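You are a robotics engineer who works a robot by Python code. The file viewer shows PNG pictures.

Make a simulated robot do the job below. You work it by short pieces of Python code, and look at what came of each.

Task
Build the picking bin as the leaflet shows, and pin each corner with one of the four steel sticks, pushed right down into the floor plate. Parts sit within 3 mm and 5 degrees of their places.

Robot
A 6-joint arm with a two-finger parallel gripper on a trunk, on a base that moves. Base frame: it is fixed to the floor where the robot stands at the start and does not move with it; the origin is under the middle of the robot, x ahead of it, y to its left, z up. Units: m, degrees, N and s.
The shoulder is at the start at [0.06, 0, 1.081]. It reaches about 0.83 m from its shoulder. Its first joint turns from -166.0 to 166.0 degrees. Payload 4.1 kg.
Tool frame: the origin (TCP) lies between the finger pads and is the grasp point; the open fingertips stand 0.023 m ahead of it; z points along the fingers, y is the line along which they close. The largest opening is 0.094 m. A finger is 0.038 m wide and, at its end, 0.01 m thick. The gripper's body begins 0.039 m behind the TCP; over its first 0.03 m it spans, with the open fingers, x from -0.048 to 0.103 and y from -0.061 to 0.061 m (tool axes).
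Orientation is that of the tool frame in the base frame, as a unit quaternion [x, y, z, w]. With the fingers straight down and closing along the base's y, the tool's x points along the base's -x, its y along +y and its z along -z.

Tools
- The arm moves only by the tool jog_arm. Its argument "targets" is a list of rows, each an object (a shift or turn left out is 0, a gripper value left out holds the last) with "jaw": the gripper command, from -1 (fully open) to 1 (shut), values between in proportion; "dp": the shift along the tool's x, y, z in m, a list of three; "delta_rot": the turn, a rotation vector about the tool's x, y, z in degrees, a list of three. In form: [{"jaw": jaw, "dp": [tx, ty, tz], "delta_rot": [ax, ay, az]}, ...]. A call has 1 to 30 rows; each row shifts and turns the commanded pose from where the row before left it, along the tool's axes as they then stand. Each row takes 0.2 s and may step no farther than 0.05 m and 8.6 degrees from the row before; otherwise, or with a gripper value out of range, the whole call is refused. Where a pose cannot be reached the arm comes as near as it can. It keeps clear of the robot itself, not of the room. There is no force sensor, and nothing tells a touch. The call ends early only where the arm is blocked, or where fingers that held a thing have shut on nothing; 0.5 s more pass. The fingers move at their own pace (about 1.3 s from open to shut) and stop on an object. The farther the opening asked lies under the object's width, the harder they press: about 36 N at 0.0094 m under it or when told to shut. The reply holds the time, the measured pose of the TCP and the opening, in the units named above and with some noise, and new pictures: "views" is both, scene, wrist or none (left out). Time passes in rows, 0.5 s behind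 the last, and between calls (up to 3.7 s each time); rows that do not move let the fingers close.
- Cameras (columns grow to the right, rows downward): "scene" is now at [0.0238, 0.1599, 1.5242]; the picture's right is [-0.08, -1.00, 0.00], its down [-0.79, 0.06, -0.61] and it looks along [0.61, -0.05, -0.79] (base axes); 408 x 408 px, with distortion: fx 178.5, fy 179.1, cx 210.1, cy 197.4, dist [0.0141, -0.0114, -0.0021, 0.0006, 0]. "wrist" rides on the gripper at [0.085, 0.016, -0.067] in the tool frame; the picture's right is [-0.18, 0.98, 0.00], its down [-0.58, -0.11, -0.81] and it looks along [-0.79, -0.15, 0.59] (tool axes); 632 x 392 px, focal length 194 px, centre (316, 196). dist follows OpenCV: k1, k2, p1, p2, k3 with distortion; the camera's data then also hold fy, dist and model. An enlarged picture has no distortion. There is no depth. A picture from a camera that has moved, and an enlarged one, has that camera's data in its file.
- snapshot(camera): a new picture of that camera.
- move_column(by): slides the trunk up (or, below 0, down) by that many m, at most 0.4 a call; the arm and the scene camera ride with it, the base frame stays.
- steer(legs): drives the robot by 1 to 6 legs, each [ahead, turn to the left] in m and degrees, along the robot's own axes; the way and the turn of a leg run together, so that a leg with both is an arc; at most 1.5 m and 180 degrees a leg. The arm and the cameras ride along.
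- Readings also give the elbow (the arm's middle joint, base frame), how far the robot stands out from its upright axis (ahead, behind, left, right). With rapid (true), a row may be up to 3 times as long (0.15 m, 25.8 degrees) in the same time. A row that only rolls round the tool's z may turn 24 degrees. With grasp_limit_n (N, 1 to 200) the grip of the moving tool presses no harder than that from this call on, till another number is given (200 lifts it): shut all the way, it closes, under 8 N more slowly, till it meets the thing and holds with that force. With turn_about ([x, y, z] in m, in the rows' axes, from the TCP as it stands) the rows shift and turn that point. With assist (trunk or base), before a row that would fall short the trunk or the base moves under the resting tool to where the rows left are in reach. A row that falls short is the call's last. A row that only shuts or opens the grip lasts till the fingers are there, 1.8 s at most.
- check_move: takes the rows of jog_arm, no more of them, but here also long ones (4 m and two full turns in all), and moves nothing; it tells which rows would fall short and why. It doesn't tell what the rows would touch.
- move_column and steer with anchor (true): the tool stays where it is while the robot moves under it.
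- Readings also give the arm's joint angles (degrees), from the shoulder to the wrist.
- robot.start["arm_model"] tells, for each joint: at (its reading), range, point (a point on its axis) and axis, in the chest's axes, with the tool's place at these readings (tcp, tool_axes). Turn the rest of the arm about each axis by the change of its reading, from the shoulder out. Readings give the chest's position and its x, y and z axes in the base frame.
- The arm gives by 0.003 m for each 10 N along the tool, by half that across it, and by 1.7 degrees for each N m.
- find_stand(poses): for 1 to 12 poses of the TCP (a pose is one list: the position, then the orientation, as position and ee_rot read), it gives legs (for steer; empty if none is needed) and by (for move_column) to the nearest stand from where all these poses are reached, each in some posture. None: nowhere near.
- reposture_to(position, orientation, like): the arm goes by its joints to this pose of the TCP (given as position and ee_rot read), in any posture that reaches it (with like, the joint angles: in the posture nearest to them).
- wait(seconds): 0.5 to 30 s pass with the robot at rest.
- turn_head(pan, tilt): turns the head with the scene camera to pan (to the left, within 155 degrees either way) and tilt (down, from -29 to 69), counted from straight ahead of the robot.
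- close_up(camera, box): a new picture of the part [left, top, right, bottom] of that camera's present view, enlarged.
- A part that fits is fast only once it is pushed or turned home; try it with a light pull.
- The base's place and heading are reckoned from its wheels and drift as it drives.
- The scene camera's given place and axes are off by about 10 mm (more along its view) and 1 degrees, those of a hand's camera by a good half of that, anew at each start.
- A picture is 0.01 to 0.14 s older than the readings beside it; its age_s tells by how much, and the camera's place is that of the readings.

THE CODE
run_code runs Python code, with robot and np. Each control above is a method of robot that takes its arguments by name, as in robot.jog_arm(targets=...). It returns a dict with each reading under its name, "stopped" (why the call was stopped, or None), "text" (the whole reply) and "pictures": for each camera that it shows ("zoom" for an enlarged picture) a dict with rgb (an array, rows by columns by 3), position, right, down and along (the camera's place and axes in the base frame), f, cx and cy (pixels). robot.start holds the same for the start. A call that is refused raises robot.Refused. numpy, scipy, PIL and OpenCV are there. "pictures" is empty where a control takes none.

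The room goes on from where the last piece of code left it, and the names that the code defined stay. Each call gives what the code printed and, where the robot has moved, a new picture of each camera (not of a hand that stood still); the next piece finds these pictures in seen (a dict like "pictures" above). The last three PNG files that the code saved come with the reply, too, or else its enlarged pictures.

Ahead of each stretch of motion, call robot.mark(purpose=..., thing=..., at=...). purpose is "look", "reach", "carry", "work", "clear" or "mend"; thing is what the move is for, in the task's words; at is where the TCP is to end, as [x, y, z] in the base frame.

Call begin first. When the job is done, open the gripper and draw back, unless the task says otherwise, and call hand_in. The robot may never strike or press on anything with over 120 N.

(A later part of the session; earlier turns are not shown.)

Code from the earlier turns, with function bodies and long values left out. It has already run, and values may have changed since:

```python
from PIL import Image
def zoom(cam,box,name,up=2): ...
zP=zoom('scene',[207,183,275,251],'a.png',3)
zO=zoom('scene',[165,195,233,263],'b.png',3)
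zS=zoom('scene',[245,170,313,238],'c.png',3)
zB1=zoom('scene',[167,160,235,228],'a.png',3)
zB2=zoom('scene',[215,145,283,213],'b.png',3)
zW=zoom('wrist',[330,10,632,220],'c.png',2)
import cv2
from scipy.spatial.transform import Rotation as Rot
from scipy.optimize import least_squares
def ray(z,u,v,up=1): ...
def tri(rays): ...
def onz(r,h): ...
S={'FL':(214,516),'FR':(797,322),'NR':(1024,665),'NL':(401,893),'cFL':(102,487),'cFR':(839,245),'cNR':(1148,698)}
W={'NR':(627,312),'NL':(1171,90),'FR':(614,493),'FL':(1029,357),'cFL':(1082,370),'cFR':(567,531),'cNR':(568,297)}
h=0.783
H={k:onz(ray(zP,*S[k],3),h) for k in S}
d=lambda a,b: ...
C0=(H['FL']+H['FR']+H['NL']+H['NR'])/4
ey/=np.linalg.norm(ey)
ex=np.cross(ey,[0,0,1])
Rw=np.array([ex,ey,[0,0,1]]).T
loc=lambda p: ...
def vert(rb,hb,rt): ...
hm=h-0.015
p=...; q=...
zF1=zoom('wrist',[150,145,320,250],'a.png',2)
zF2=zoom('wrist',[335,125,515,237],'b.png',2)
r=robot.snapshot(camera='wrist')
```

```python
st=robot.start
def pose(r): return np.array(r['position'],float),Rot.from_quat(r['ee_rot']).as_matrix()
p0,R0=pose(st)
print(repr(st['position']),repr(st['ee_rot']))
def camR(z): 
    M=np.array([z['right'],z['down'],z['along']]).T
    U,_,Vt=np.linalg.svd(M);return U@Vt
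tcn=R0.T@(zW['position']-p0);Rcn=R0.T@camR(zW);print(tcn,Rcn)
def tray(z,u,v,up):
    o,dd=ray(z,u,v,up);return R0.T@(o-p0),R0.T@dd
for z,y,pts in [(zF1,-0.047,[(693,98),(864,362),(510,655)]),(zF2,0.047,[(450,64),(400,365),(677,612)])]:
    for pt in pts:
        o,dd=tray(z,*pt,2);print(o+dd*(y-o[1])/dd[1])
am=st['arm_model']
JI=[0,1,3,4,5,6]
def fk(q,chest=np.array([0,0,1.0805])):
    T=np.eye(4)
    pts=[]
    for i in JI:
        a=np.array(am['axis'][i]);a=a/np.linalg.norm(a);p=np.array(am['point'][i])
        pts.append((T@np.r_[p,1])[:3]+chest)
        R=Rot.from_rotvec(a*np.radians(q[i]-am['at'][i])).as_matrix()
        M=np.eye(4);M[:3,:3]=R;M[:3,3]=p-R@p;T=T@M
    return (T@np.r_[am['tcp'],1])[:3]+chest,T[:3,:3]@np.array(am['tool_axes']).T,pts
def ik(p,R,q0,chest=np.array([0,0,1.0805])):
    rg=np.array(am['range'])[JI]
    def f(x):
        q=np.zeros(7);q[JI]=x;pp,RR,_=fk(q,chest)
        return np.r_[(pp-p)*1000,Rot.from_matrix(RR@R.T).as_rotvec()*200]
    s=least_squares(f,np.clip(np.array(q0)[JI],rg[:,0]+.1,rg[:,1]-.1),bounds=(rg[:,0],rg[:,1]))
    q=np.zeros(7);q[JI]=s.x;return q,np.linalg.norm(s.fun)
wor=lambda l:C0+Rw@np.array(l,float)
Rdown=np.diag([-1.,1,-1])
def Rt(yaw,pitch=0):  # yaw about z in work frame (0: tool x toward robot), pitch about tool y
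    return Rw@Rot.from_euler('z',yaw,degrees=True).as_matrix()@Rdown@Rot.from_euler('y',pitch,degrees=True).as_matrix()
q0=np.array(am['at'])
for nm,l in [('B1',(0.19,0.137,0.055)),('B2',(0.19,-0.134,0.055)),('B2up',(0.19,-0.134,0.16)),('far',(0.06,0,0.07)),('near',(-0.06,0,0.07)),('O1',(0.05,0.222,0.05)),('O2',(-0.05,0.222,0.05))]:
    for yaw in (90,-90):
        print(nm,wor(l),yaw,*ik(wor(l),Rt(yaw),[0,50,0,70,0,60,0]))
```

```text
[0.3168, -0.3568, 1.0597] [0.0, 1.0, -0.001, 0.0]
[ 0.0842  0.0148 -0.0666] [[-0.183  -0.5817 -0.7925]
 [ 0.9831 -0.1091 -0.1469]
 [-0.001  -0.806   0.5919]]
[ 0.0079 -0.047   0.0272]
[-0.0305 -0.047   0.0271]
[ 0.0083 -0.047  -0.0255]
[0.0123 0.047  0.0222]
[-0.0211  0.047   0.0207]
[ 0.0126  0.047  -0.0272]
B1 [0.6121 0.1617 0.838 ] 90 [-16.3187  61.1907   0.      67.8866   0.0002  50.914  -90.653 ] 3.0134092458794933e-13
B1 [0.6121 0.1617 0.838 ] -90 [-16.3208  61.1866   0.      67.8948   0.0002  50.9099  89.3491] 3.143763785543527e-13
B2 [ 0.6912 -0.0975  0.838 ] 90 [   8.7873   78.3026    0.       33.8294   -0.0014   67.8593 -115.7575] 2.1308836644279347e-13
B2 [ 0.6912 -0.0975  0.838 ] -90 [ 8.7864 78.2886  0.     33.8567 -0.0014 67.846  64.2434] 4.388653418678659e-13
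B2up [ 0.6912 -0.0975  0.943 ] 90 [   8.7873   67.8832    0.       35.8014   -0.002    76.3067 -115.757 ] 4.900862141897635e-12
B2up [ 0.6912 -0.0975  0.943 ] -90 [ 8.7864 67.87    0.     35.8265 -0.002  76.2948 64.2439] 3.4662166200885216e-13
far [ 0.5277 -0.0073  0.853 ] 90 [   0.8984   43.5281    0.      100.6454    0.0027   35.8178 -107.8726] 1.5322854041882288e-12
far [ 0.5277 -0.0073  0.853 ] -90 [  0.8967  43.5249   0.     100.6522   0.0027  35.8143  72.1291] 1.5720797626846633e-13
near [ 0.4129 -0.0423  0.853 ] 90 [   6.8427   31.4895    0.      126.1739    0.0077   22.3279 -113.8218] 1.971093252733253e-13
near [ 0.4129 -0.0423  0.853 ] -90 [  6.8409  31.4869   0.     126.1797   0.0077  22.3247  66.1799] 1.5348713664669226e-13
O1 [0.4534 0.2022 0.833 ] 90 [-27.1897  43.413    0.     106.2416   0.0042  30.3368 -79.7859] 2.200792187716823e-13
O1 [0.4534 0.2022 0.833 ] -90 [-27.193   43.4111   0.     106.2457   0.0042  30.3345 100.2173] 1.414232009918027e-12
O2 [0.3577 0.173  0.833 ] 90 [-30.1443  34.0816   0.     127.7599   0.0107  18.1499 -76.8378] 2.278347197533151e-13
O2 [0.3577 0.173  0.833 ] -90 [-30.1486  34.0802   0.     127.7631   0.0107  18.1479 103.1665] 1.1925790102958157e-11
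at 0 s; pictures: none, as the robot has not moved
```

```python
import time,pickle
def mosaic(cam,boxes):
    zs=[robot.close_up(camera=cam,box=[float(x) for x in b])['pictures']['zoom'] for b in boxes]
    f=float(np.median([z['f'] for z in zs]))
    ex_=[((0-z['cx'])/z['f'],(0-z['cy'])/z['f'],(z['rgb'].shape[1]-z['cx'])/z['f'],(z['rgb'].shape[0]-z['cy'])/z['f']) for z in zs]
    ex_=np.array(ex_);x0,y0=ex_[:,0].min(),ex_[:,1].min();x1,y1=ex_[:,2].max(),ex_[:,3].max()
    Wd,Ht=int((x1-x0)*f),int((y1-y0)*f);cx,cy=-x0*f,-y0*f
    acc=np.zeros((Ht,Wd,3),np.float32);ws=np.zeros((Ht,Wd),np.float32)
    for z in zs:
        s=f/z['f'];hh,ww=z['rgb'].shape[:2]
        M=np.array([[s,0,cx-0.5+s*(0.5-z['cx'])],[0,s,cy-0.5+s*(0.5-z['cy'])]])
        w=np.minimum(np.minimum(np.arange(ww),np.arange(ww)[::-1])[None,:],np.minimum(np.arange(hh),np.arange(hh)[::-1])[:,None]).astype(np.float32)
        w=np.clip(w,0.01,20)
        wi=cv2.warpAffine(w,M,(Wd,Ht));acc+=cv2.warpAffine(z['rgb'].astype(np.float32),M,(Wd,Ht),flags=cv2.INTER_CUBIC,borderMode=cv2.BORDER_REPLICATE)*wi[...,None];ws+=wi
    out={k:np.array(zs[0][k]) for k in ('position','right','down','along')}
    out.update(f=f,cx=cx,cy=cy,rgb=np.clip(acc/np.maximum(ws,1e-6)[...,None],0,255).astype(np.uint8),cam=cam)
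    return out
def wmos():
    bw,bh=632/3.75,392/3.75
    return mosaic('wrist',[(x,y,x+bw,y+bh) for x in np.linspace(0,632-bw,4) for y in np.linspace(0,295-bh,3)])
def smos(box=(160,145,315,272)):
    nx=int(np.ceil((box[2]-box[0]-68)/60))+1;ny=int(np.ceil((box[3]-box[1]-68)/60))+1
    return mosaic('scene',[(x,y,x+68,y+68) for x in np.linspace(box[0],box[2]-68,nx) for y in np.linspace(box[1],box[3]-68,ny)])
t=time.time();w0=wmos();print(time.time()-t,w0['rgb'].shape,w0['f'],w0['cx'],w0['cy'],w0['position'])
t=time.time();s0=smos();print(time.time()-t,s0['rgb'].shape,s0['f'])
Image.fromarray(s0['rgb']).save('a.png')
sc=st['pictures']['scene']
p,q=vert(ray(sc,314,202),0.76,ray(sc,318,143));print(p,q,loc(p))
print(loc(onz(ray(zS,824,132,3),0.762)),loc(onz(ray(zS,1093,830,3),0.769)),loc(sc['position']))
p,q=vert(ray(zB2,906,403,3),0.769,ray(zB2,932,316,3));print(loc(p),loc(q))
```

```text
5.998918771743774 (1106, 2370, 3) 729.2 1185.2 735.1 [ 0.2326 -0.3419  1.1263]
2.65590238571167 (760, 928, 3) 1071.6
[ 0.5389 -0.4323  0.76  ] [ 0.5791 -0.384   1.0745] [-0.0533 -0.4098 -0.023 ]
[ 0.1401 -0.4034 -0.021 ] [-0.1109 -0.3015 -0.014 ] [-0.3732  0.3069  0.7412]
[ 0.2616 -0.3047 -0.014 ] [ 0.2619 -0.3044  0.0244]
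at 0 s; pictures: a.png
```

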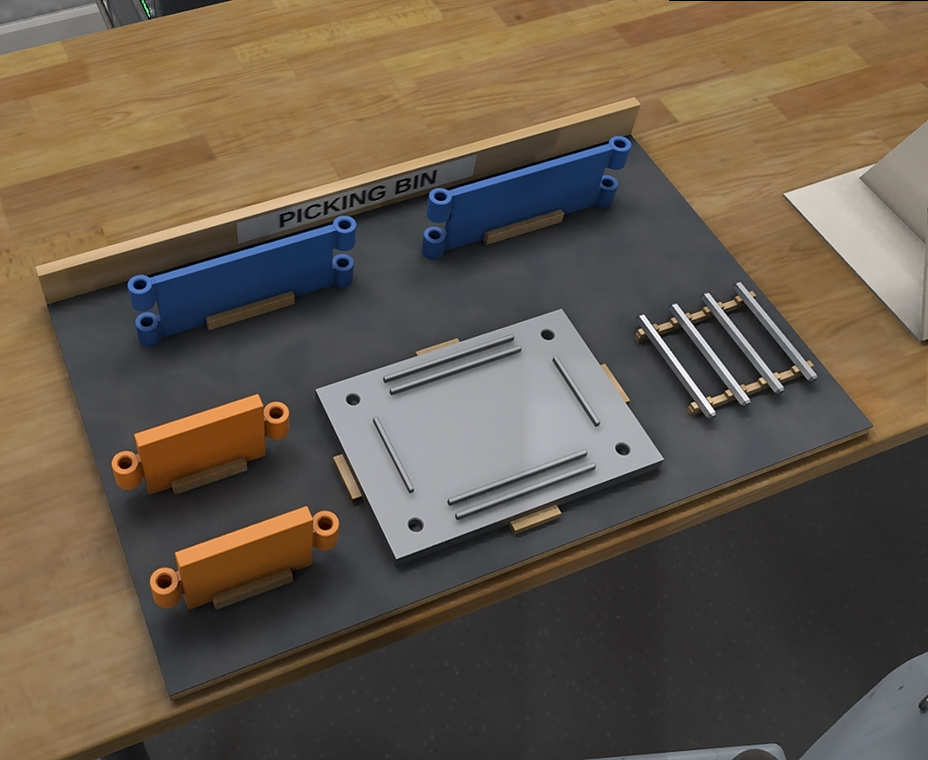

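```python
from scipy.spatial.transform import Slerp
CMD={'p':np.array([0.3166,-0.3569,1.0600]),'R':Rdown.copy(),'jaw':-1.0}
LOG=[]
def jaw_of(w): return float(np.clip(1-2*w/0.094,-1,1))
def plan(wps,v=0.04,w=8.0,acc=0.018,vend=None):
    """wps: list of dict(p,R,jaw,blend,v) ; returns absolute poses per row (corner-rounded, eased)"""
    P=[CMD['p']];Rs=[CMD['R']];J=[CMD['jaw']];B=[0];V=[v]
    for a in wps:
        P.append(np.array(a.get('p',P[-1]),float));Rs.append(a.get('R',Rs[-1]));J.append(a.get('jaw',J[-1]));B.append(a.get('blend',0));V.append(a.get('v',v))
    n=len(P)-1;N=400
    sl=Slerp(np.arange(n+1),Rot.from_matrix(Rs))
    ts=np.linspace(0,n,n*N+1);P=np.array(P)
    lin=lambda t:np.array([np.interp(t,np.arange(n+1),P[:,k]) for k in range(3)]).T
    X=lin(ts)
    for i in range(1,n):
        if B[i]>0:
            l0=np.linalg.norm(P[i]-P[i-1]);l1=np.linalg.norm(P[i+1]-P[i])
            a=i-min(0.5,B[i]/max(l0,1e-9));b=i+min(0.5,B[i]/max(l1,1e-9));m=(ts>a)&(ts<b)
            u=np.where(ts[m]<i,0.5*(ts[m]-a)/(i-a),0.5+0.5*(ts[m]-i)/(b-i))[:,None]
            X[m]=(1-u)**2*lin(a)+2*u*(1-u)*P[i]+u**2*lin(b)
    RR=sl(ts);dl=np.linalg.norm(np.diff(X,axis=0),axis=1);da=np.degrees((RR[:-1].inv()*RR[1:]).magnitude())
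    ds=np.maximum(np.maximum(dl,da*v/w),1e-9)
    vs=np.array(V)[np.minimum(np.floor(ts).astype(int)+1,n)].astype(float)
    vs[0]=min(vs[0],acc*0.3);vs[-1]=min(vs[-1],acc*0.2 if vend is None else vend)
    for i in range(1,len(ts)): vs[i]=min(vs[i],np.sqrt(vs[i-1]**2+2*acc*ds[i-1]))
    for i in range(len(ts)-2,-1,-1): vs[i]=min(vs[i],np.sqrt(vs[i+1]**2+2*acc*ds[i]))
    T=np.r_[0,np.cumsum(ds/(0.5*(vs[1:]+vs[:-1])))]
    k=max(1,int(np.ceil(T[-1]-1e-6)));tt=np.interp(np.linspace(0,T[-1],k+1)[1:],T,ts)
    return [(np.array([np.interp(t,ts,X[:,c]) for c in range(3)]),sl([min(t,n)])[0].as_matrix(),float(np.interp(t,np.arange(n+1),J))) for t in tt]
def torows(poses):
    p,R=CMD['p'],CMD['R'];rows=[]
    for pp,RR,j in poses:
        rows.append({'jaw':j,'dp':[float(x) for x in R.T@(pp-p)],'delta_rot':[float(x) for x in Rot.from_matrix(R.T@RR).as_rotvec(degrees=True)]});p,R=pp,RR
    return rows
def report(r):
    p,R=pose(r)
    e=Rw.T@(p-CMD['p'])*1000;er=Rw.T@Rot.from_matrix(R@CMD['R'].T).as_rotvec(degrees=True)
    print('t',r['clock'],'stop',r['stopped'],'| loc',loc(p),'err mm',e.round(1),'deg',er.round(2),'open',r['opening'],'q',r['joint angles'],'chest',r['chest position'])
def run(poses,**kw):
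    global LAST
    for i in range(0,len(poses),30):
        ch=poses[i:i+30]
        r=robot.jog_arm(targets=torows(ch),**kw)
        CMD.update(p=ch[-1][0].copy(),R=ch[-1][1].copy(),jaw=ch[-1][2]);LAST=r
        LOG.append(({k:v for k,v in r.items() if k!='pictures'},CMD['p'].copy(),CMD['R'].copy()));report(r)
        if r['stopped']: print(r['text']);break
    return r
def go(wps,v=0.04,w=8.0,acc=0.018,vend=None,**kw): return run(plan(wps,v,w,acc,vend),**kw)
VIEWS={}
def grab(name,scene=False):
    z=wmos();z.update(cmd=(CMD['p'].copy(),CMD['R'].copy()),meas=pose(LAST),q=LAST['joint angles'],opening=LAST['opening']);VIEWS[name]=z
    if scene:
        s=smos();s.update(cmd=z['cmd'],meas=z['meas'],opening=z['opening']);VIEWS['s'+name]=s
    return z
def show(z,name,maxw=1400,box=None):
    im=Image.fromarray(z['rgb'] if isinstance(z,dict) else z)
    if box: im=im.crop(box)
    s=maxw/im.width;im.resize((maxw,int(im.height*s)),Image.LANCZOS).save(name)
LAST=st
w0.update(cmd=(CMD['p'].copy(),CMD['R'].copy()),meas=pose(st),q=st['joint angles'],opening=st['opening']);VIEWS['0']=w0;VIEWS['s0']=s0
pre=wor((0.188,-0.134,0.135))
path=plan([dict(p=pre,R=Rt(90),jaw=jaw_of(0.05))])
print(len(path),robot.check_move(targets=torows(path))['text'])
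pa,Ra=CMD['p'].copy(),CMD['R'].copy()
def along(s): return dict(p=pa+(pre-pa)*s,R=Slerp([0,1],Rot.from_matrix([Ra,Rt(90)]))([s])[0].as_matrix(),jaw=-1+(jaw_of(0.05)+1)*s)
robot.mark(purpose='reach',thing='first blue wall',at=[float(x) for x in wor((0.188,-0.134,0.055))])
r=go([along(0.5)])
z=grab('1');show(z,'a.png',1580)
print(z['position'],CMD['R'].T@(z['position']-CMD['p']),CMD['R'].T@(z['position']-z['meas'][0]),CMD['R'].T@camR(z))
print(r['text'])
```

```text
16 every row is in reach
t 2.2 stop None | loc [-0.0281 -0.2042  0.2052] err mm [-0.2 -0.8 -0.8] deg [-0.23 -0.04  0.01] open 0.0722 q [27.2, 32.6, 0.0, 91.5, -0.1, 55.7, -80.6] chest [0.0, 0.0007, 1.0795]
[ 0.4412 -0.2858  1.0558] [ 0.0836  0.0149 -0.0668] [ 0.083   0.0155 -0.0676] [[-0.1837 -0.5818 -0.7923]
 [ 0.983  -0.1059 -0.1501]
 [ 0.0034 -0.8064  0.5914]]
clock: 2.2
position: [0.503, -0.2283, 0.9882]
ee_rot: [-0.45, 0.893, -0.002, 0.0]
opening: 0.0722
joint angles: [27.2, 32.6, 0.0, 91.5, -0.1, 55.7, -80.6]
elbow: [0.2369, -0.0918, 1.3224]
joints allow a turn about the tool's z of: [250.0, -90.0]
trunk travel left (down, up): [-0.511, 0.079]
robot x, y, heading: [0.002, 0.0014, -0.3]
stands out: [0.558, 0.255, 0.276, 0.314]
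chest position: [0.0, 0.0007, 1.0795]
chest axes: [[1.0, 0.0, -0.0001], [0.0, 1.0, 0.0], [0.0001, 0.0, 1.0]]
head pan, tilt: [-4.4, 52.3]
at 2 s; pictures: scene, wrist, a.png
```

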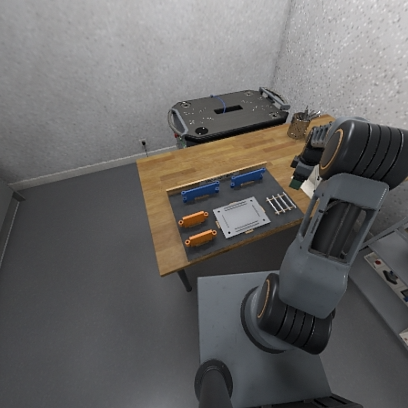

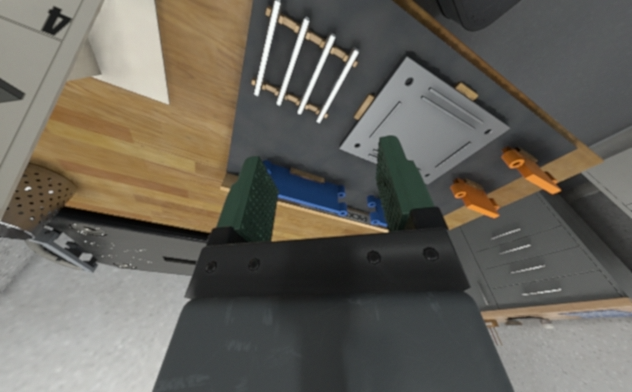

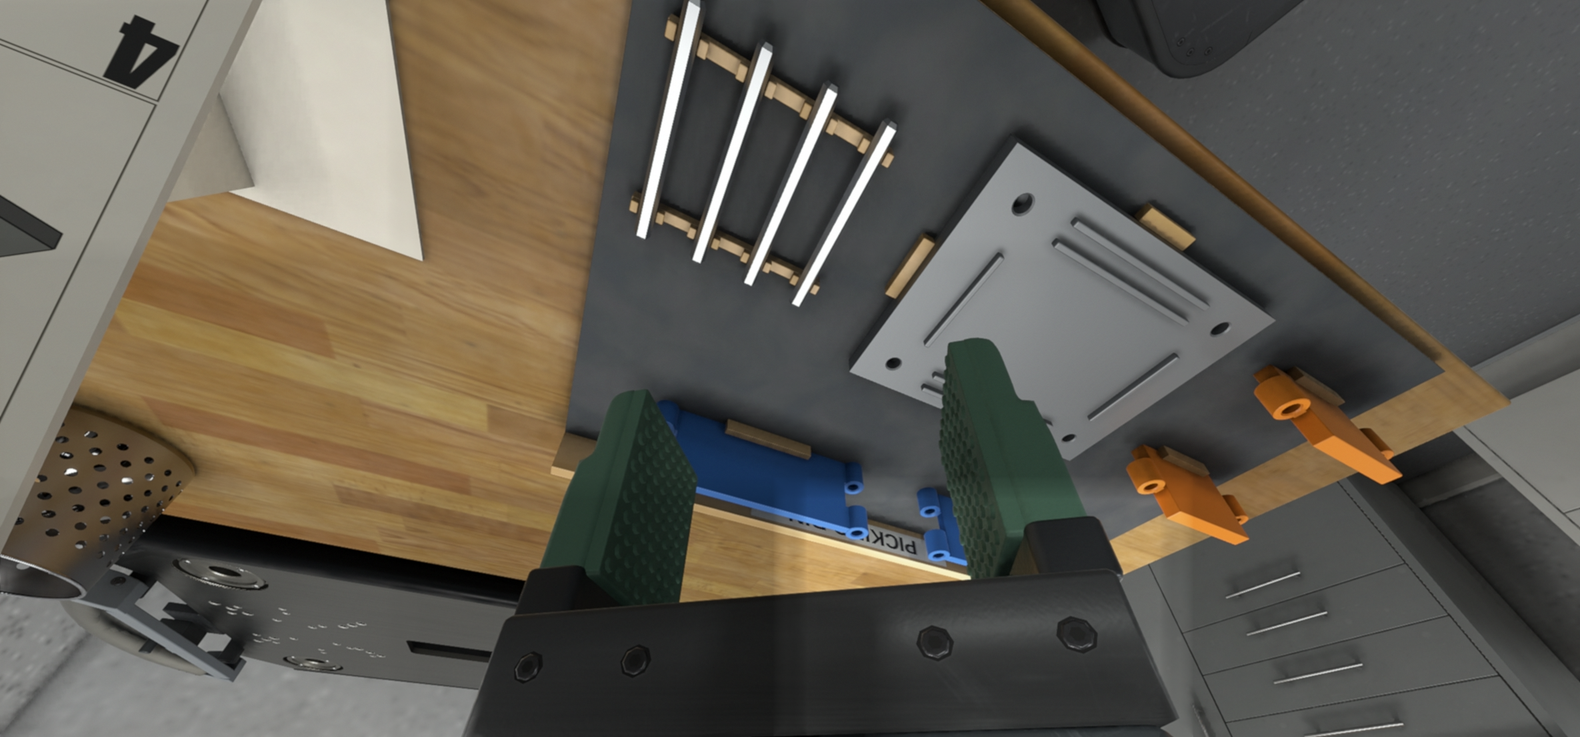

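```python
r=go([along(1.0)])
z=grab('2',scene=True);show(z,'a.png',1580);show(VIEWS['s2'],'b.png',928)
print(z['position'],CMD['R'].T@(z['position']-CMD['p']),CMD['R'].T@(z['position']-z['meas'][0]),CMD['R'].T@camR(z))
print(VIEWS['s2']['position'],VIEWS['s2']['along'])
for k in '012':
    z=VIEWS[k];pp,RR,_=fk(z['q']);print(pp-z['cmd'][0],pp-z['meas'][0],RR.T@(z['position']-pp),Rot.from_matrix(RR@z['cmd'][1].T).as_rotvec(degrees=True),Rot.from_matrix(RR.T@camR(z)@Rcn.T).as_rotvec(degrees=True),Rot.from_matrix(z['meas'][1].T@camR(z)@Rcn.T).as_rotvec(degrees=True))
```

```text
t 4.5 stop None | loc [ 0.1873 -0.1332  0.1333] err mm [-0.7  0.8 -1.7] deg [-0.14  0.18  0.12] open 0.0498 q [8.7, 68.5, 0.0, 39.3, -0.1, 72.4, -115.9] chest [0.0, 0.0006, 1.0795]
[ 0.6979 -0.1828  0.9835] [ 0.0836  0.0164 -0.0655] [ 0.0844  0.0157 -0.0672] [[-0.18   -0.5825 -0.7927]
 [ 0.9837 -0.1086 -0.1436]
 [-0.0024 -0.8056  0.5925]]
[0.0239 0.1598 1.5242] [ 0.609  -0.0468 -0.7918]
[-0.0002  0.0002 -0.0008] [-0.0004  0.0001 -0.0005] [ 0.0839  0.0149 -0.067 ] [ 0.0887  0.0628 -0.0048] [ 0.2033 -0.0628 -0.0048] [0. 0. 0.]
[ 0.0004 -0.0005 -0.0009] [ 0.0003  0.0003 -0.0001] [ 0.0835  0.0153 -0.0676] [-0.1607 -0.1326 -0.0321] [ 0.0521 -0.0407  0.0075] [ 0.0496 -0.0935  0.0453]
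[-0.0018  0.0018 -0.0023] [-0.0008  0.0013 -0.0006] [ 0.0857  0.016  -0.0677] [-0.0605  0.2206  0.2599] [0.1413 0.0337 0.086 ] [ 0.0971 -0.1091 -0.0548]
at 4 s; pictures: scene, wrist, a.png, b.png
```

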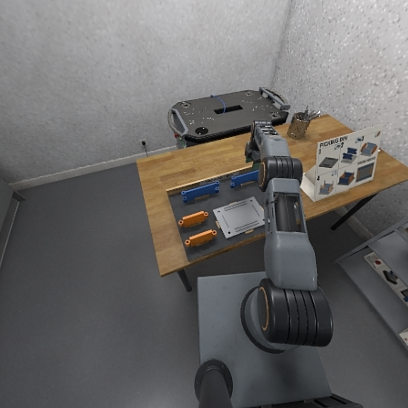

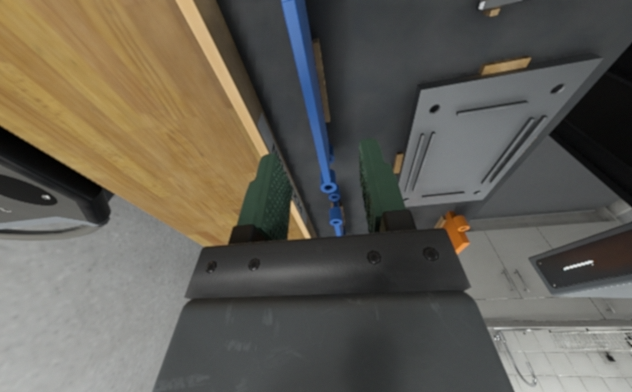

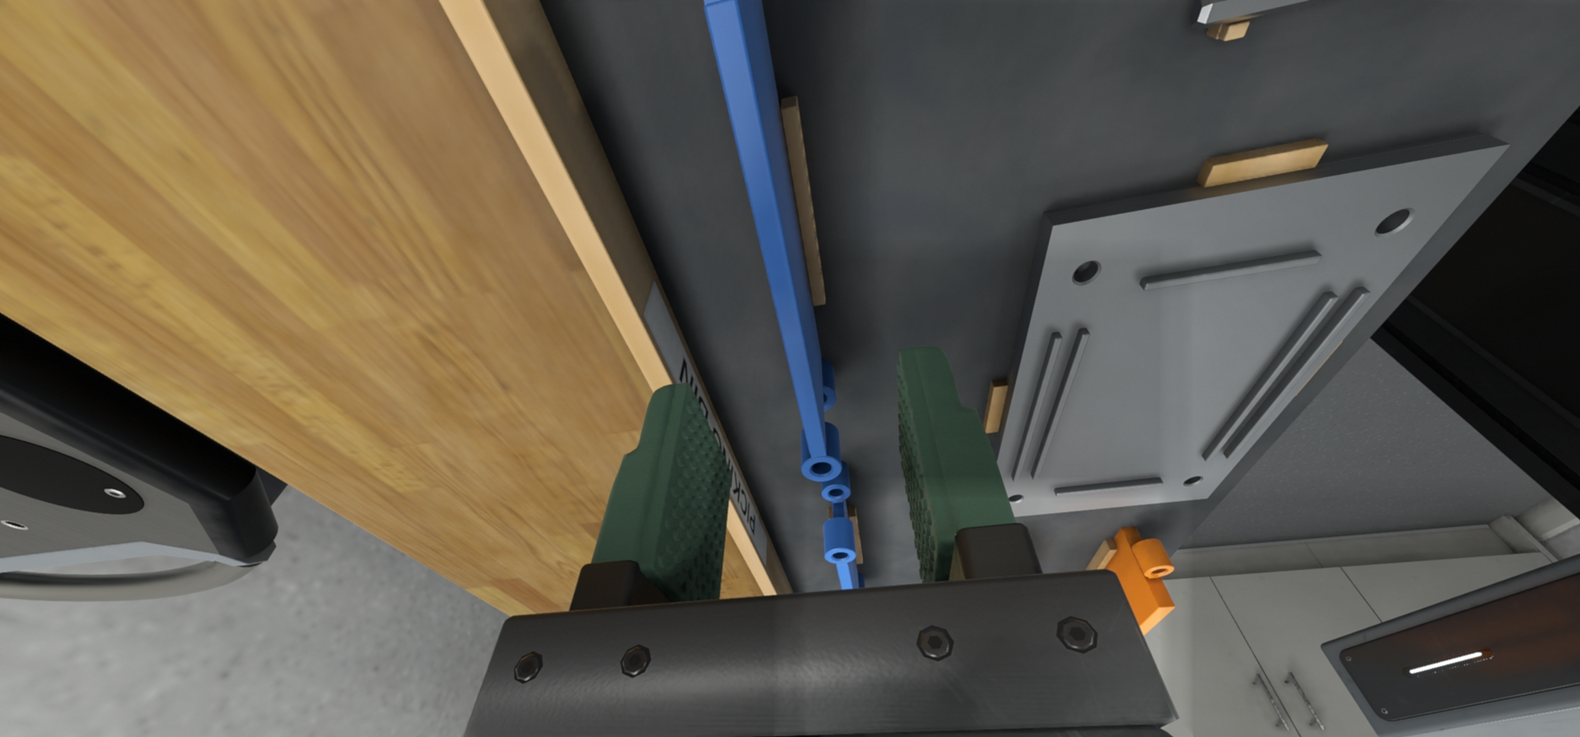

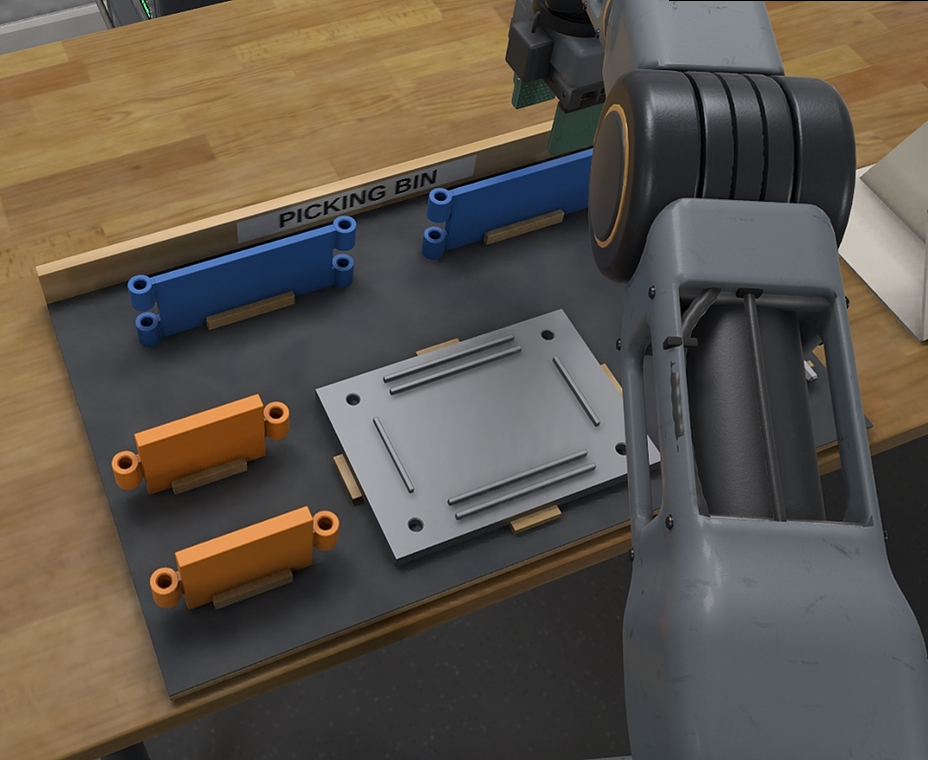

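```python
from scipy.ndimage import map_coordinates,gaussian_filter,gaussian_filter1d
def proj(z,T,X):
    R,t=T  # camera axes (cols) and position in the model frame
    c=(np.asarray(X,float)-t)@R
    return np.stack([z['cx']+z['f']*c[...,0]/c[...,2],z['cy']+z['f']*c[...,1]/c[...,2]],-1)
def rayT(z,T,u,v):
    dd=T[0]@np.array([(u-z['cx'])/z['f'],(v-z['cy'])/z['f'],1]);return T[1],dd/np.linalg.norm(dd)
def samp(z,uv):
    if 'fl' not in z: z['fl']=[np.ascontiguousarray(z['rgb'][...,c]).astype(np.float32) for c in range(3)]
    return np.stack([map_coordinates(ch,[uv[...,1]-0.5,uv[...,0]-0.5],order=1,mode='nearest') for ch in z['fl']],-1)
def line(a,b,n=30):
    a=np.array(a,float);b=np.array(b,float);s=np.linspace(0.03,0.97,n)[:,None];X=a+(b-a)*s
    return np.stack([X,X+(b-a)/np.linalg.norm(b-a)*1e-4],1)
def circ(c,r,n=24,a0=0,a1=360,rev=False):
    a=np.radians(np.linspace(a0,a1,n,endpoint=(a1-a0)<360));f=lambda a:np.array(c)+r*np.stack([np.cos(a),np.sin(a),0*a],1)
    return np.stack([f(a),f(a+(-0.01 if rev else 0.01))],1)
def findedge(z,T,E,k,test=None,ming=2.0):
    # E: (n,2,3). inside = left of tangent seen from above (ccw curves)
    uv=proj(z,T,E);p=uv[:,0];t=uv[:,1]-p;t/=np.linalg.norm(t,axis=1)[:,None];n=np.stack([-t[:,1],t[:,0]],1) # outward
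    s=np.arange(-k-3,k+3.01,0.5)
    pr=np.mean([samp(z,p[:,None]+n[:,None]*s[None,:,None]+t[:,None]*o) for o in (-1.5,-0.5,0.5,1.5)],0)
    g=np.linalg.norm(gaussian_filter1d(pr,1.5,axis=1,order=1),axis=2)*2
    ok=np.zeros(len(p),bool);out=p.copy();Hh,Ww=z['rgb'].shape[:2]
    dep=((E[:,0]-T[1])@T[0])[:,2]
    for i in range(len(p)):
        if dep[i]<0 or not(k+3<p[i,0]<Ww-k-3 and k+3<p[i,1]<Hh-k-3):continue
        gi=g[i];c=[j for j in range(6,len(s)-6) if gi[j]>=gi[j-1] and gi[j]>gi[j+1] and gi[j]>ming and (test is None or test(pr[i,j-4],pr[i,j+4]))]
        if not c:continue
        j=max(c,key=lambda j:np.sqrt(gi[j])*np.exp(-0.5*(s[j]/(k*0.8))**2))
        dj=0.5*(gi[j-1]-gi[j+1])/(gi[j-1]-2*gi[j]+gi[j+1]);out[i]=p[i]+n[i]*(s[j]+0.5*dj);ok[i]=True
    return out,n,ok
def efit(model,x0,ks=(10,5,3,2),prior=None,verbose=True):
    # model(x)-> list of (z,T,E,test); x in mm/deg-like units
    x=np.array(x0,float)
    for k in ks:
        obs=[findedge(z,T,E,k,te) for z,T,E,te in model(x)]
        def res(x):
            o=[((proj(z,T,E[ok,0])-q[ok])*n[ok]).sum(1) for (z,T,E,te),(q,n,ok) in zip(model(x),obs)]
            o=np.concatenate(o);o=np.sign(o)*np.sqrt(np.log1p((o/(0.25*k))**2))*(0.25*k)
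            return o if prior is None else np.r_[o,prior(x)]
        s=least_squares(res,x,diff_step=None);x=s.x
    if verbose:
        try: sd=np.sqrt(np.diag(np.linalg.inv(s.jac.T@s.jac)))*np.std(s.fun)
        except Exception: sd=None
        print('n',[int(o[2].sum()) for o in obs] if len(obs)<25 else sum(int(o[2].sum()) for o in obs),'rms px',round(float(np.std(s.fun)),2),'sd',None if sd is None or len(sd)>16 else sd.round(2))
    return x
def overlay(z,items,name,box=None,maxw=1200,pad=40):
    uv=np.concatenate([proj(z,T,E[:,0] if E.ndim==3 else E) for T,E in items])
    Hh,Ww=z['rgb'].shape[:2]
    if box is None: box=(max(0,uv[:,0].min()-pad),max(0,uv[:,1].min()-pad),min(Ww,uv[:,0].max()+pad),min(Hh,uv[:,1].max()+pad))
    box=[int(b) for b in box];s=maxw/max(box[2]-box[0],box[3]-box[1])
    im=np.array(Image.fromarray(z['rgb']).crop(box).resize((round((box[2]-box[0])*s),round((box[3]-box[1])*s)),Image.LANCZOS))
    for u,v in uv:
        if abs(u)<1e4 and abs(v)<1e4: cv2.circle(im,(int(((u-box[0])*s-0.5)*16),int(((v-box[1])*s-0.5)*16)),16,(255,0,0),-1,cv2.LINE_AA,4)
    if name: Image.fromarray(im).save(name)
    return im
def dT(T,x): return (T[0]@Rot.from_rotvec(np.radians(x[3:6])).as_matrix(),T[1]+np.array(x[:3])/1000)
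def pnp(z,X,uv):
    K=np.array([[z['f'],0,z['cx']],[0,z['f'],z['cy']],[0,0,1.]])
    T=(Rw.T@camR(z),loc(z['position']))
    s=least_squares(lambda x:(proj(z,dT(T,x),np.array(X))-np.array(uv)).ravel(),np.zeros(6));return dT(T,s.x)
grey=lambda c:(c.max()-c.min())<0.16*c.max()
tplate=lambda i,o:grey(i) and i.mean()>o.mean()+8 and grey(o)
thole=lambda i,o:grey(o) and o.mean()>70
HO={'FL':(1,1),'FR':(1,-1),'NR':(-1,-1),'NL':(-1,1)}
def plateE(g):
    a,b,hx,hy,r=np.array(g)/1000
    c=[(a,b,0),(-a,b,0),(-a,-b,0),(a,-b,0)]
    return [(np.concatenate([line(c[i],c[(i+1)%4],50) for i in range(4)]),tplate),(np.concatenate([circ((sx*hx,sy*hy,0),r) for sx,sy in HO.values()]),thole)]
HX=[(0.06*sx,0.09*sy,0) for sx,sy in HO.values()]
cv_=lambda za,zb,u,v,up:((u/up-za['cx'])/za['f']*zb['f']+zb['cx'],(v/up-za['cy'])/za['f']*zb['f']+zb['cy'])
TP={'0':pnp(w0,HX,[cv_(zW,w0,*W[k],2) for k in HO]),'s0':pnp(s0,HX,[cv_(zP,s0,*S[k],3) for k in HO]),
 '1':pnp(VIEWS['1'],HX,np.array([(1068,438),(893,364),(1022,203),(1220,328)])*1.5),
 '2':pnp(VIEWS['2'],HX,np.array([(1016,498),(1086,272),(1394,222),(1192,481)])*1.5)}
ks_=list(TP)
def model(x):
    g=[x[0],x[1],x[2],90,x[3]]
    return [(VIEWS[k],dT(TP[k],x[4+6*i:10+6*i]),E,te) for i,k in enumerate(ks_) for E,te in plateE(g)]
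x=efit(model,np.r_[80,115,60,6.5,np.zeros(24)],ks=(6,4,3,2));print(x[:4])
PG=[x[0],x[1],x[2],90,x[3]]
for i,k in enumerate(ks_): TP[k]=dT(TP[k],x[4+6*i:10+6*i]);print(k,TP[k][1],loc(VIEWS[k]['position']))
overlay(VIEWS['2'],[(TP['2'],E) for E,_ in plateE(PG)],'a.png');
overlay(VIEWS['1'],[(TP['1'],E) for E,_ in plateE(PG)],'b.png');
```

```text
n [152, 82, 153, 96, 146, 84, 154, 83] rms px 0.21 sd None
[ 80.0874 115.1394  59.9738   5.8471]
0 [-0.3304 -0.2395  0.3542] [-0.3199 -0.234   0.3433]
s0 [-0.3659  0.3029  0.7366] [-0.3732  0.3069  0.7412]
1 [-0.114  -0.2541  0.2828] [-0.104  -0.2412  0.2728]
2 [ 0.1702 -0.2317  0.2116] [ 0.1716 -0.2176  0.2005]
at 4 s; pictures: a.png, b.png
```

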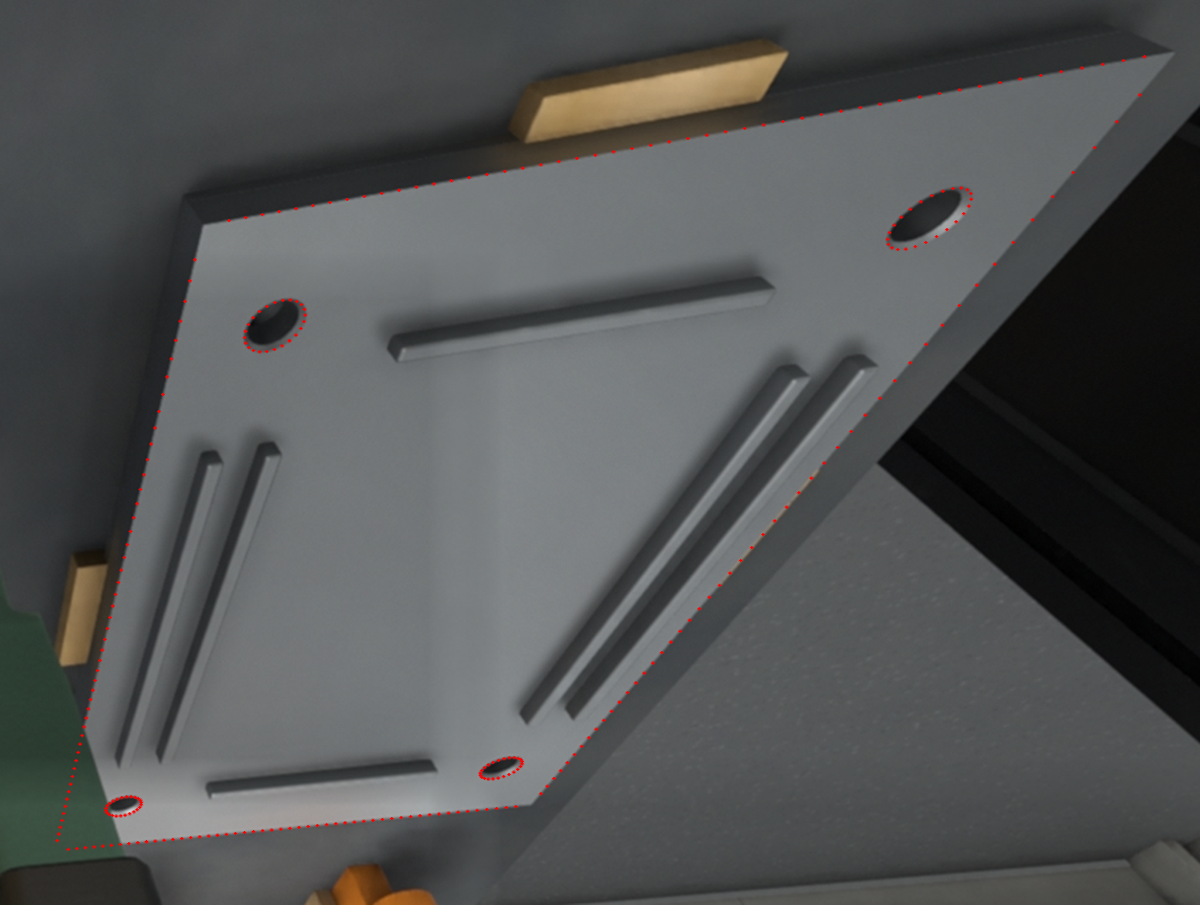

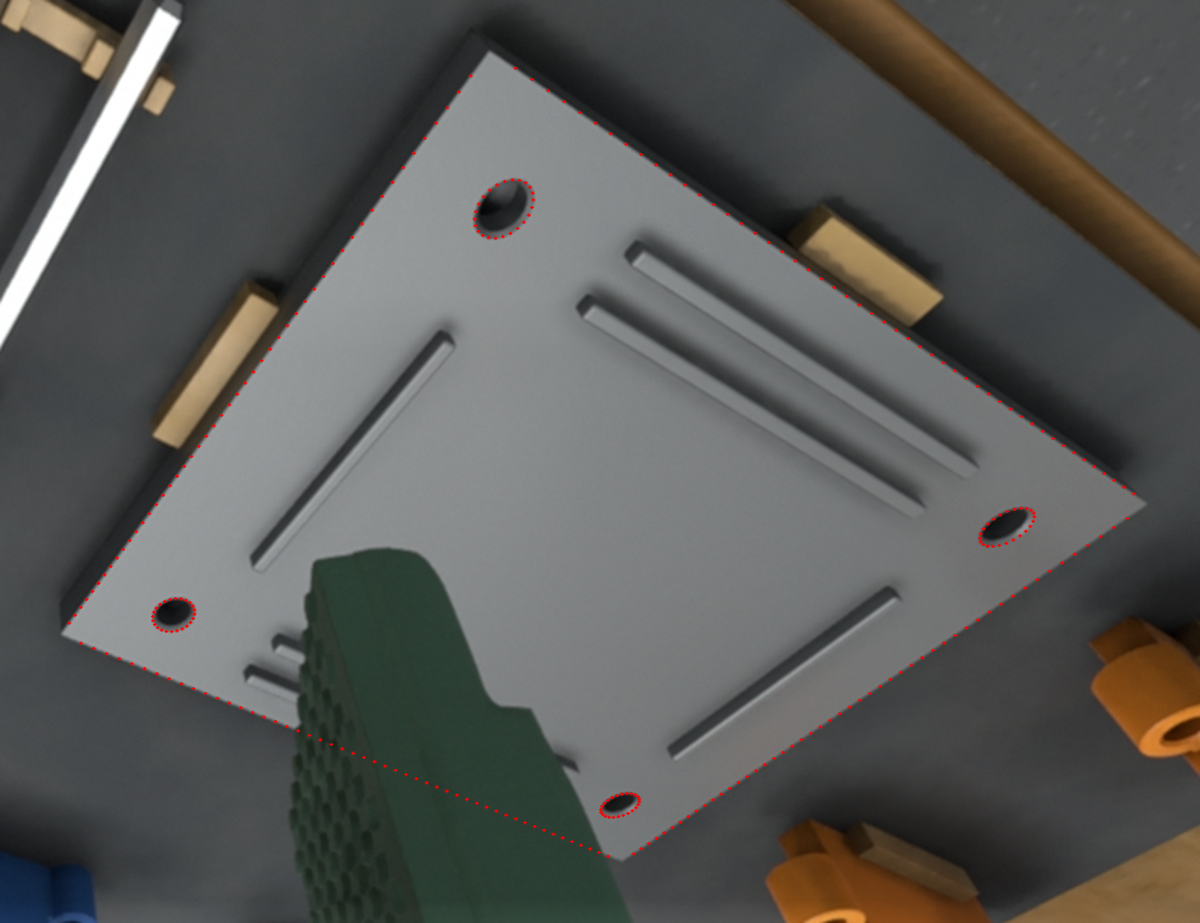

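```python
def handeye(keys,src,free_scale=True,zc=None):
    # unknown: cam in tool (t,R), plate pose
    def tool(k):
        z=VIEWS[k]
        if src=='cam':
            R=camR(z)@RcN.T;return z['position']-R@tcN,R
        if src=='fk': return fk(z['q'])[:2]
        return z[src]
    def f(x):
        t=x[:3]/1000;Rc=Rot.from_rotvec(x[3:6],degrees=True).as_matrix()@RcN
        Rp=Rot.from_euler('z',x[9],degrees=True).as_matrix();cp=x[6:9]/1000;o=[]
        for k in keys:
            p,R=tool(k)
            o+=list((p+R@t-(cp+Rp@TP[k][1]*x[10]))*1000)+list(Rot.from_matrix(R@Rc@(Rp@TP[k][0]).T).as_rotvec(degrees=True)*5)
        return np.r_[o,(x[2]-(zc or -67))*1,(x[10]-1)*(1 if free_scale else 1e5)]
    s=least_squares(f,np.r_[85,16,-67,0,0,0,C0*1000,17,1]);print(src,s.x.round(3),'\n',s.fun[:-2].reshape(-1,6).round(2));return s.x
tcN=np.array([0.0842,0.0155,-0.0672]);RcN=Rot.from_matrix([VIEWS[k]['meas'][1].T@camR(VIEWS[k]) for k in '012']).mean().as_matrix()
for src in ('cam','meas','cmd','fk'): handeye('012',src)
```

```text
cam [ 96.7    16.892 -67.      0.153   0.377   1.293 472.484 -18.842 771.582  15.948   1.002] 
 [[ 0.01 -0.02 -0.36 -0.31 -0.02 -0.05]
 [-0.02  0.03  0.67  0.06  0.08 -0.12]
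 [ 0.02 -0.01 -0.31 -0.08  0.2   0.17]]
meas [ 92.882  14.572 -67.001   0.157   0.375   0.515 471.858 -17.254 771.834  16.726   1.002] 
 [[-0.01  0.11  0.05 -0.55 -0.36 -0.03]
 [ 0.11 -0.16  0.2  -0.05  0.16  0.12]
 [-0.09  0.05 -0.25 -0.34  0.37 -0.08]]
cmd [ 93.926  15.595 -67.      0.201   0.456   0.842 472.6   -17.754 772.704  16.358   1.001] 
 [[ 0.04 -0.27 -0.42 -0.2   0.04  0.17]
 [-0.28  0.4   0.07  0.52  0.73  0.3 ]
 [ 0.24 -0.13  0.35  0.26 -0.65 -0.47]]
fk [ 93.611  15.422 -67.003   0.24    0.42    0.602 471.089 -16.934 771.446  16.672   1.001] 
 [[-0.03  0.25  0.12  0.05  0.18 -0.22]
 [ 0.25 -0.37  0.48 -0.26 -0.19 -0.23]
 [-0.22  0.12 -0.6   0.19  0.33  0.46]]
at 4 s; pictures: none, as the robot has not moved
```

```python
TC=(Rot.from_rotvec([0.157,0.375,0.515],degrees=True).as_matrix()@RcN,np.array([0.0929,0.0146,-0.067]))
def fingerE(o,w=0.019,zt=0.023,d1=0,d3=0):
    L=[]
    for s in (1,-1):
        y=s*(o/2+d1);y3=s*(o/2+d3)
        L+=[line((w-.003,y,zt),(-w+.003,y,zt),20),line((-w,y,zt-.003),(-w,y,-0.015),20),line((w,y3,zt-.003),(w,y3,-0.02),20),line((w,y3+s*.001,zt),(w,y3+s*0.006,zt),6)]
    return L
ims=[overlay(VIEWS[k],[(TC,E) for E in fingerE(VIEWS[k]['opening'])],None,box=(700,470,1750,930),maxw=1500) for k in '02']
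Image.fromarray(np.vstack(ims)).save('a.png')
```

```text
at 4 s; pictures: a.png
```

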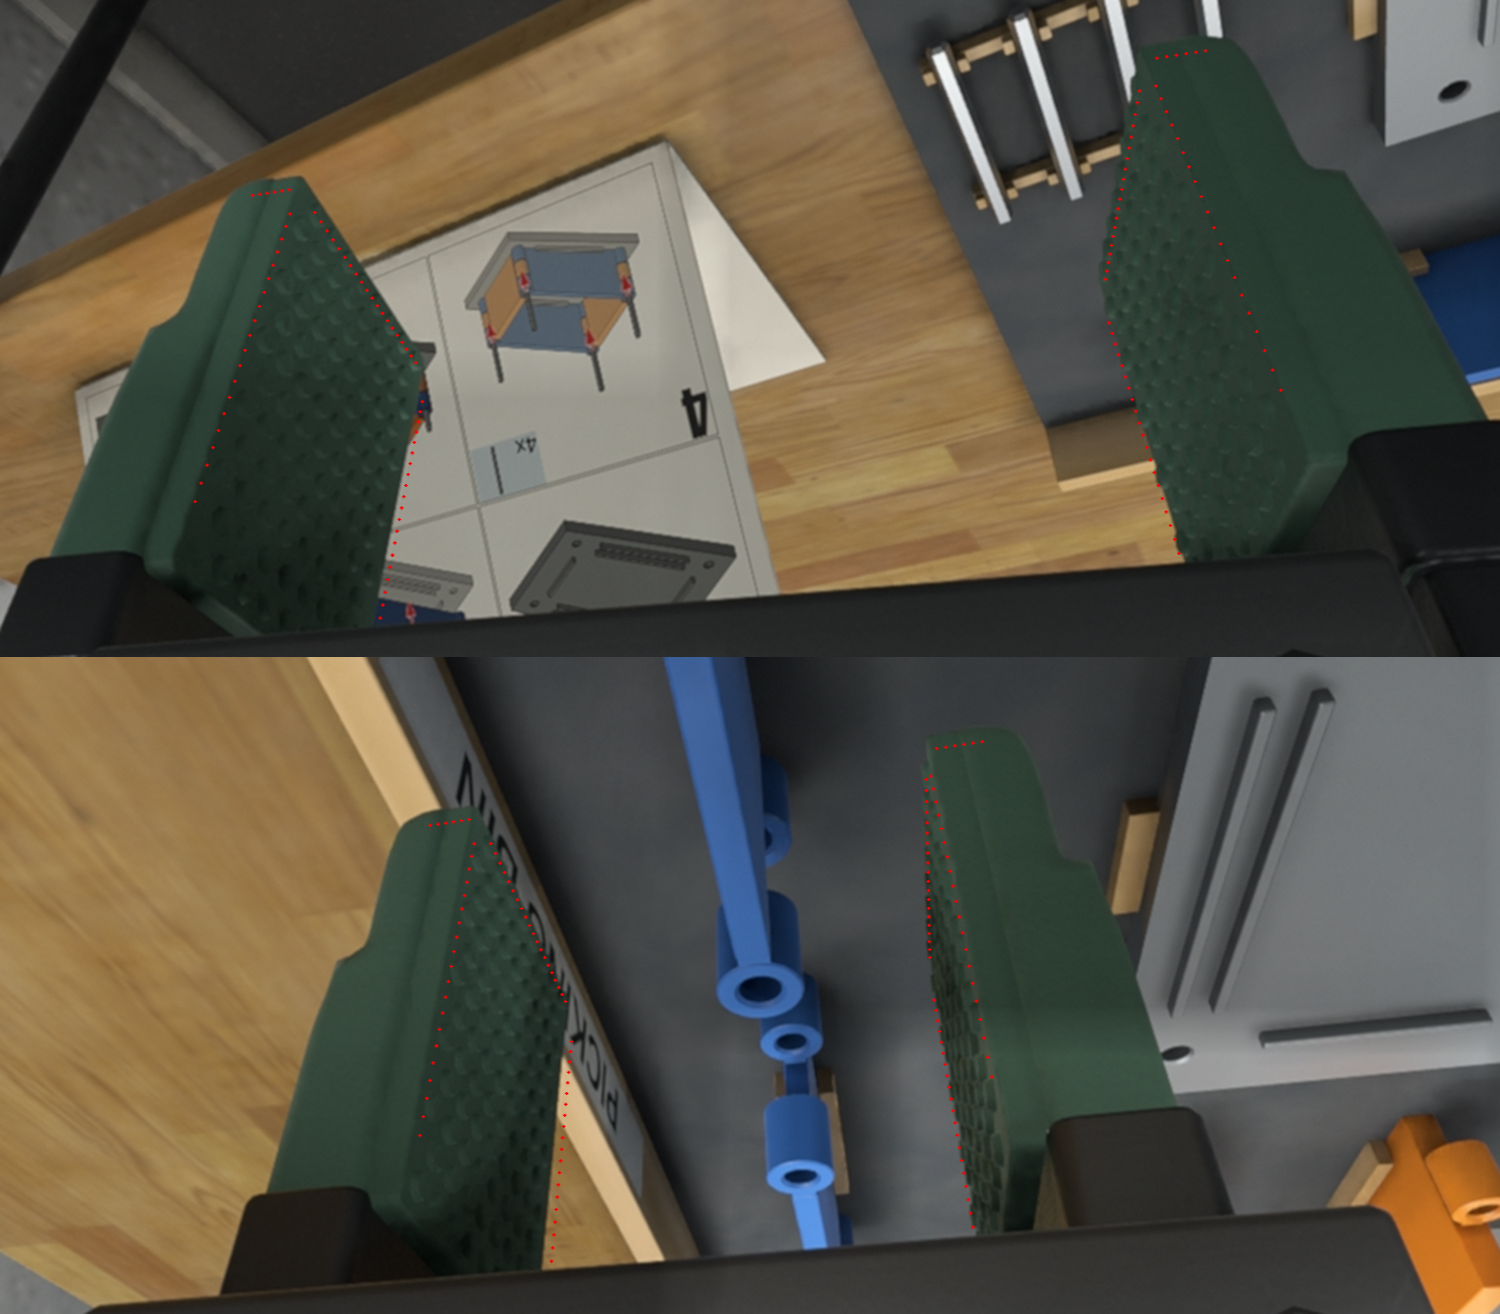

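```python
green=lambda c:c[1]>c[0]*1.2 and c[1]>c[2]*1.08
tg=lambda i,o:green(i)!=green(o)
def tl(k,u,v,x=None,y=None):
    o,dd=rayT(VIEWS[k],TC,700+u*0.7,470+v*0.7)
    return o+dd*((x-o[0])/dd[0] if x is not None else (y-o[1])/dd[1])
print(tl('0',300,631,x=0.03),tl('0',1300,555,x=0.03))
print('outer',tl('0',148,335,x=.018),tl('0',55,545,x=.018),tl('0',1348,180,x=.018),tl('0',1478,408,x=.018))
print('outer tip',tl('0',218,215,x=.018),tl('0',188,297,x=.018),tl('0',1255,72,x=.018),tl('0',1296,150,x=.018))
print('block',tl('0',90,555,x=.02),tl('0',1430,426,x=.02))
bz=tl('0',800,593,x=0.03)[2];kz=tl('0',1430,426,x=.02)[2]
def TCx(x): return (Rot.from_rotvec([x[7],x[8],x[3]],degrees=True).as_matrix()@RcN,x[:3]/1000)
def model(x):
    T=TCx(x);L=[]
    for k in '012':
        o=VIEWS[k]['opening'];E=fingerE(o,x[4]/1000,0.023,x[5]/1000)
        L.append((VIEWS[k],T,np.concatenate([E[i] for i in (0,1,3,4,5,7)]),tg))
        L.append((VIEWS[k],T,line((0.03,-0.05,x[6]/1000),(0.03,0.05,x[6]/1000),60),None))
        L.append((VIEWS[k],T,np.concatenate([line((0.02,s*(o/2+0.007),x[9]/1000),(0.02,s*(o/2+0.015),x[9]/1000),10) for s in(1,-1)]),tg))
    return L
x=efit(model,[92.9,14.6,-66,0.5,19,0,bz*1000,0.157,0.375,kz*1000],ks=(12,8,5,4,3),prior=lambda x:(x[7:9]-[0.157,0.375])*20);print(x)
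TC=TCx(x)
ims=[overlay(VIEWS[k],[(T,E) for z,T,E,_ in model(x) if z is VIEWS[k]],None,box=(700,470,1750,930),maxw=1500) for k in '02']
Image.fromarray(np.vstack(ims)).save('a.png')
```

```text
[ 0.03   -0.026  -0.0377] [ 0.03    0.0396 -0.0379]
outer [ 0.018  -0.0605  0.0039] [ 0.018  -0.0614 -0.0214] [0.018  0.0599 0.0036] [ 0.018   0.0604 -0.0216]
outer tip [ 0.018  -0.0576  0.0216] [ 0.018  -0.0573  0.0088] [0.018  0.0569 0.0199] [0.018  0.057  0.0082]
block [ 0.02   -0.0552 -0.024 ] [ 0.02    0.0555 -0.0239]
n [34, 0, 0, 32, 0, 0, 22, 0, 0] rms px 0.53 sd None
[-4364.2354    15.5906   -42.6316     0.7902  4476.5121     0.7784  -141.8915     0.1549     0.3787   -61.5753]
at 4 s; pictures: a.png
```

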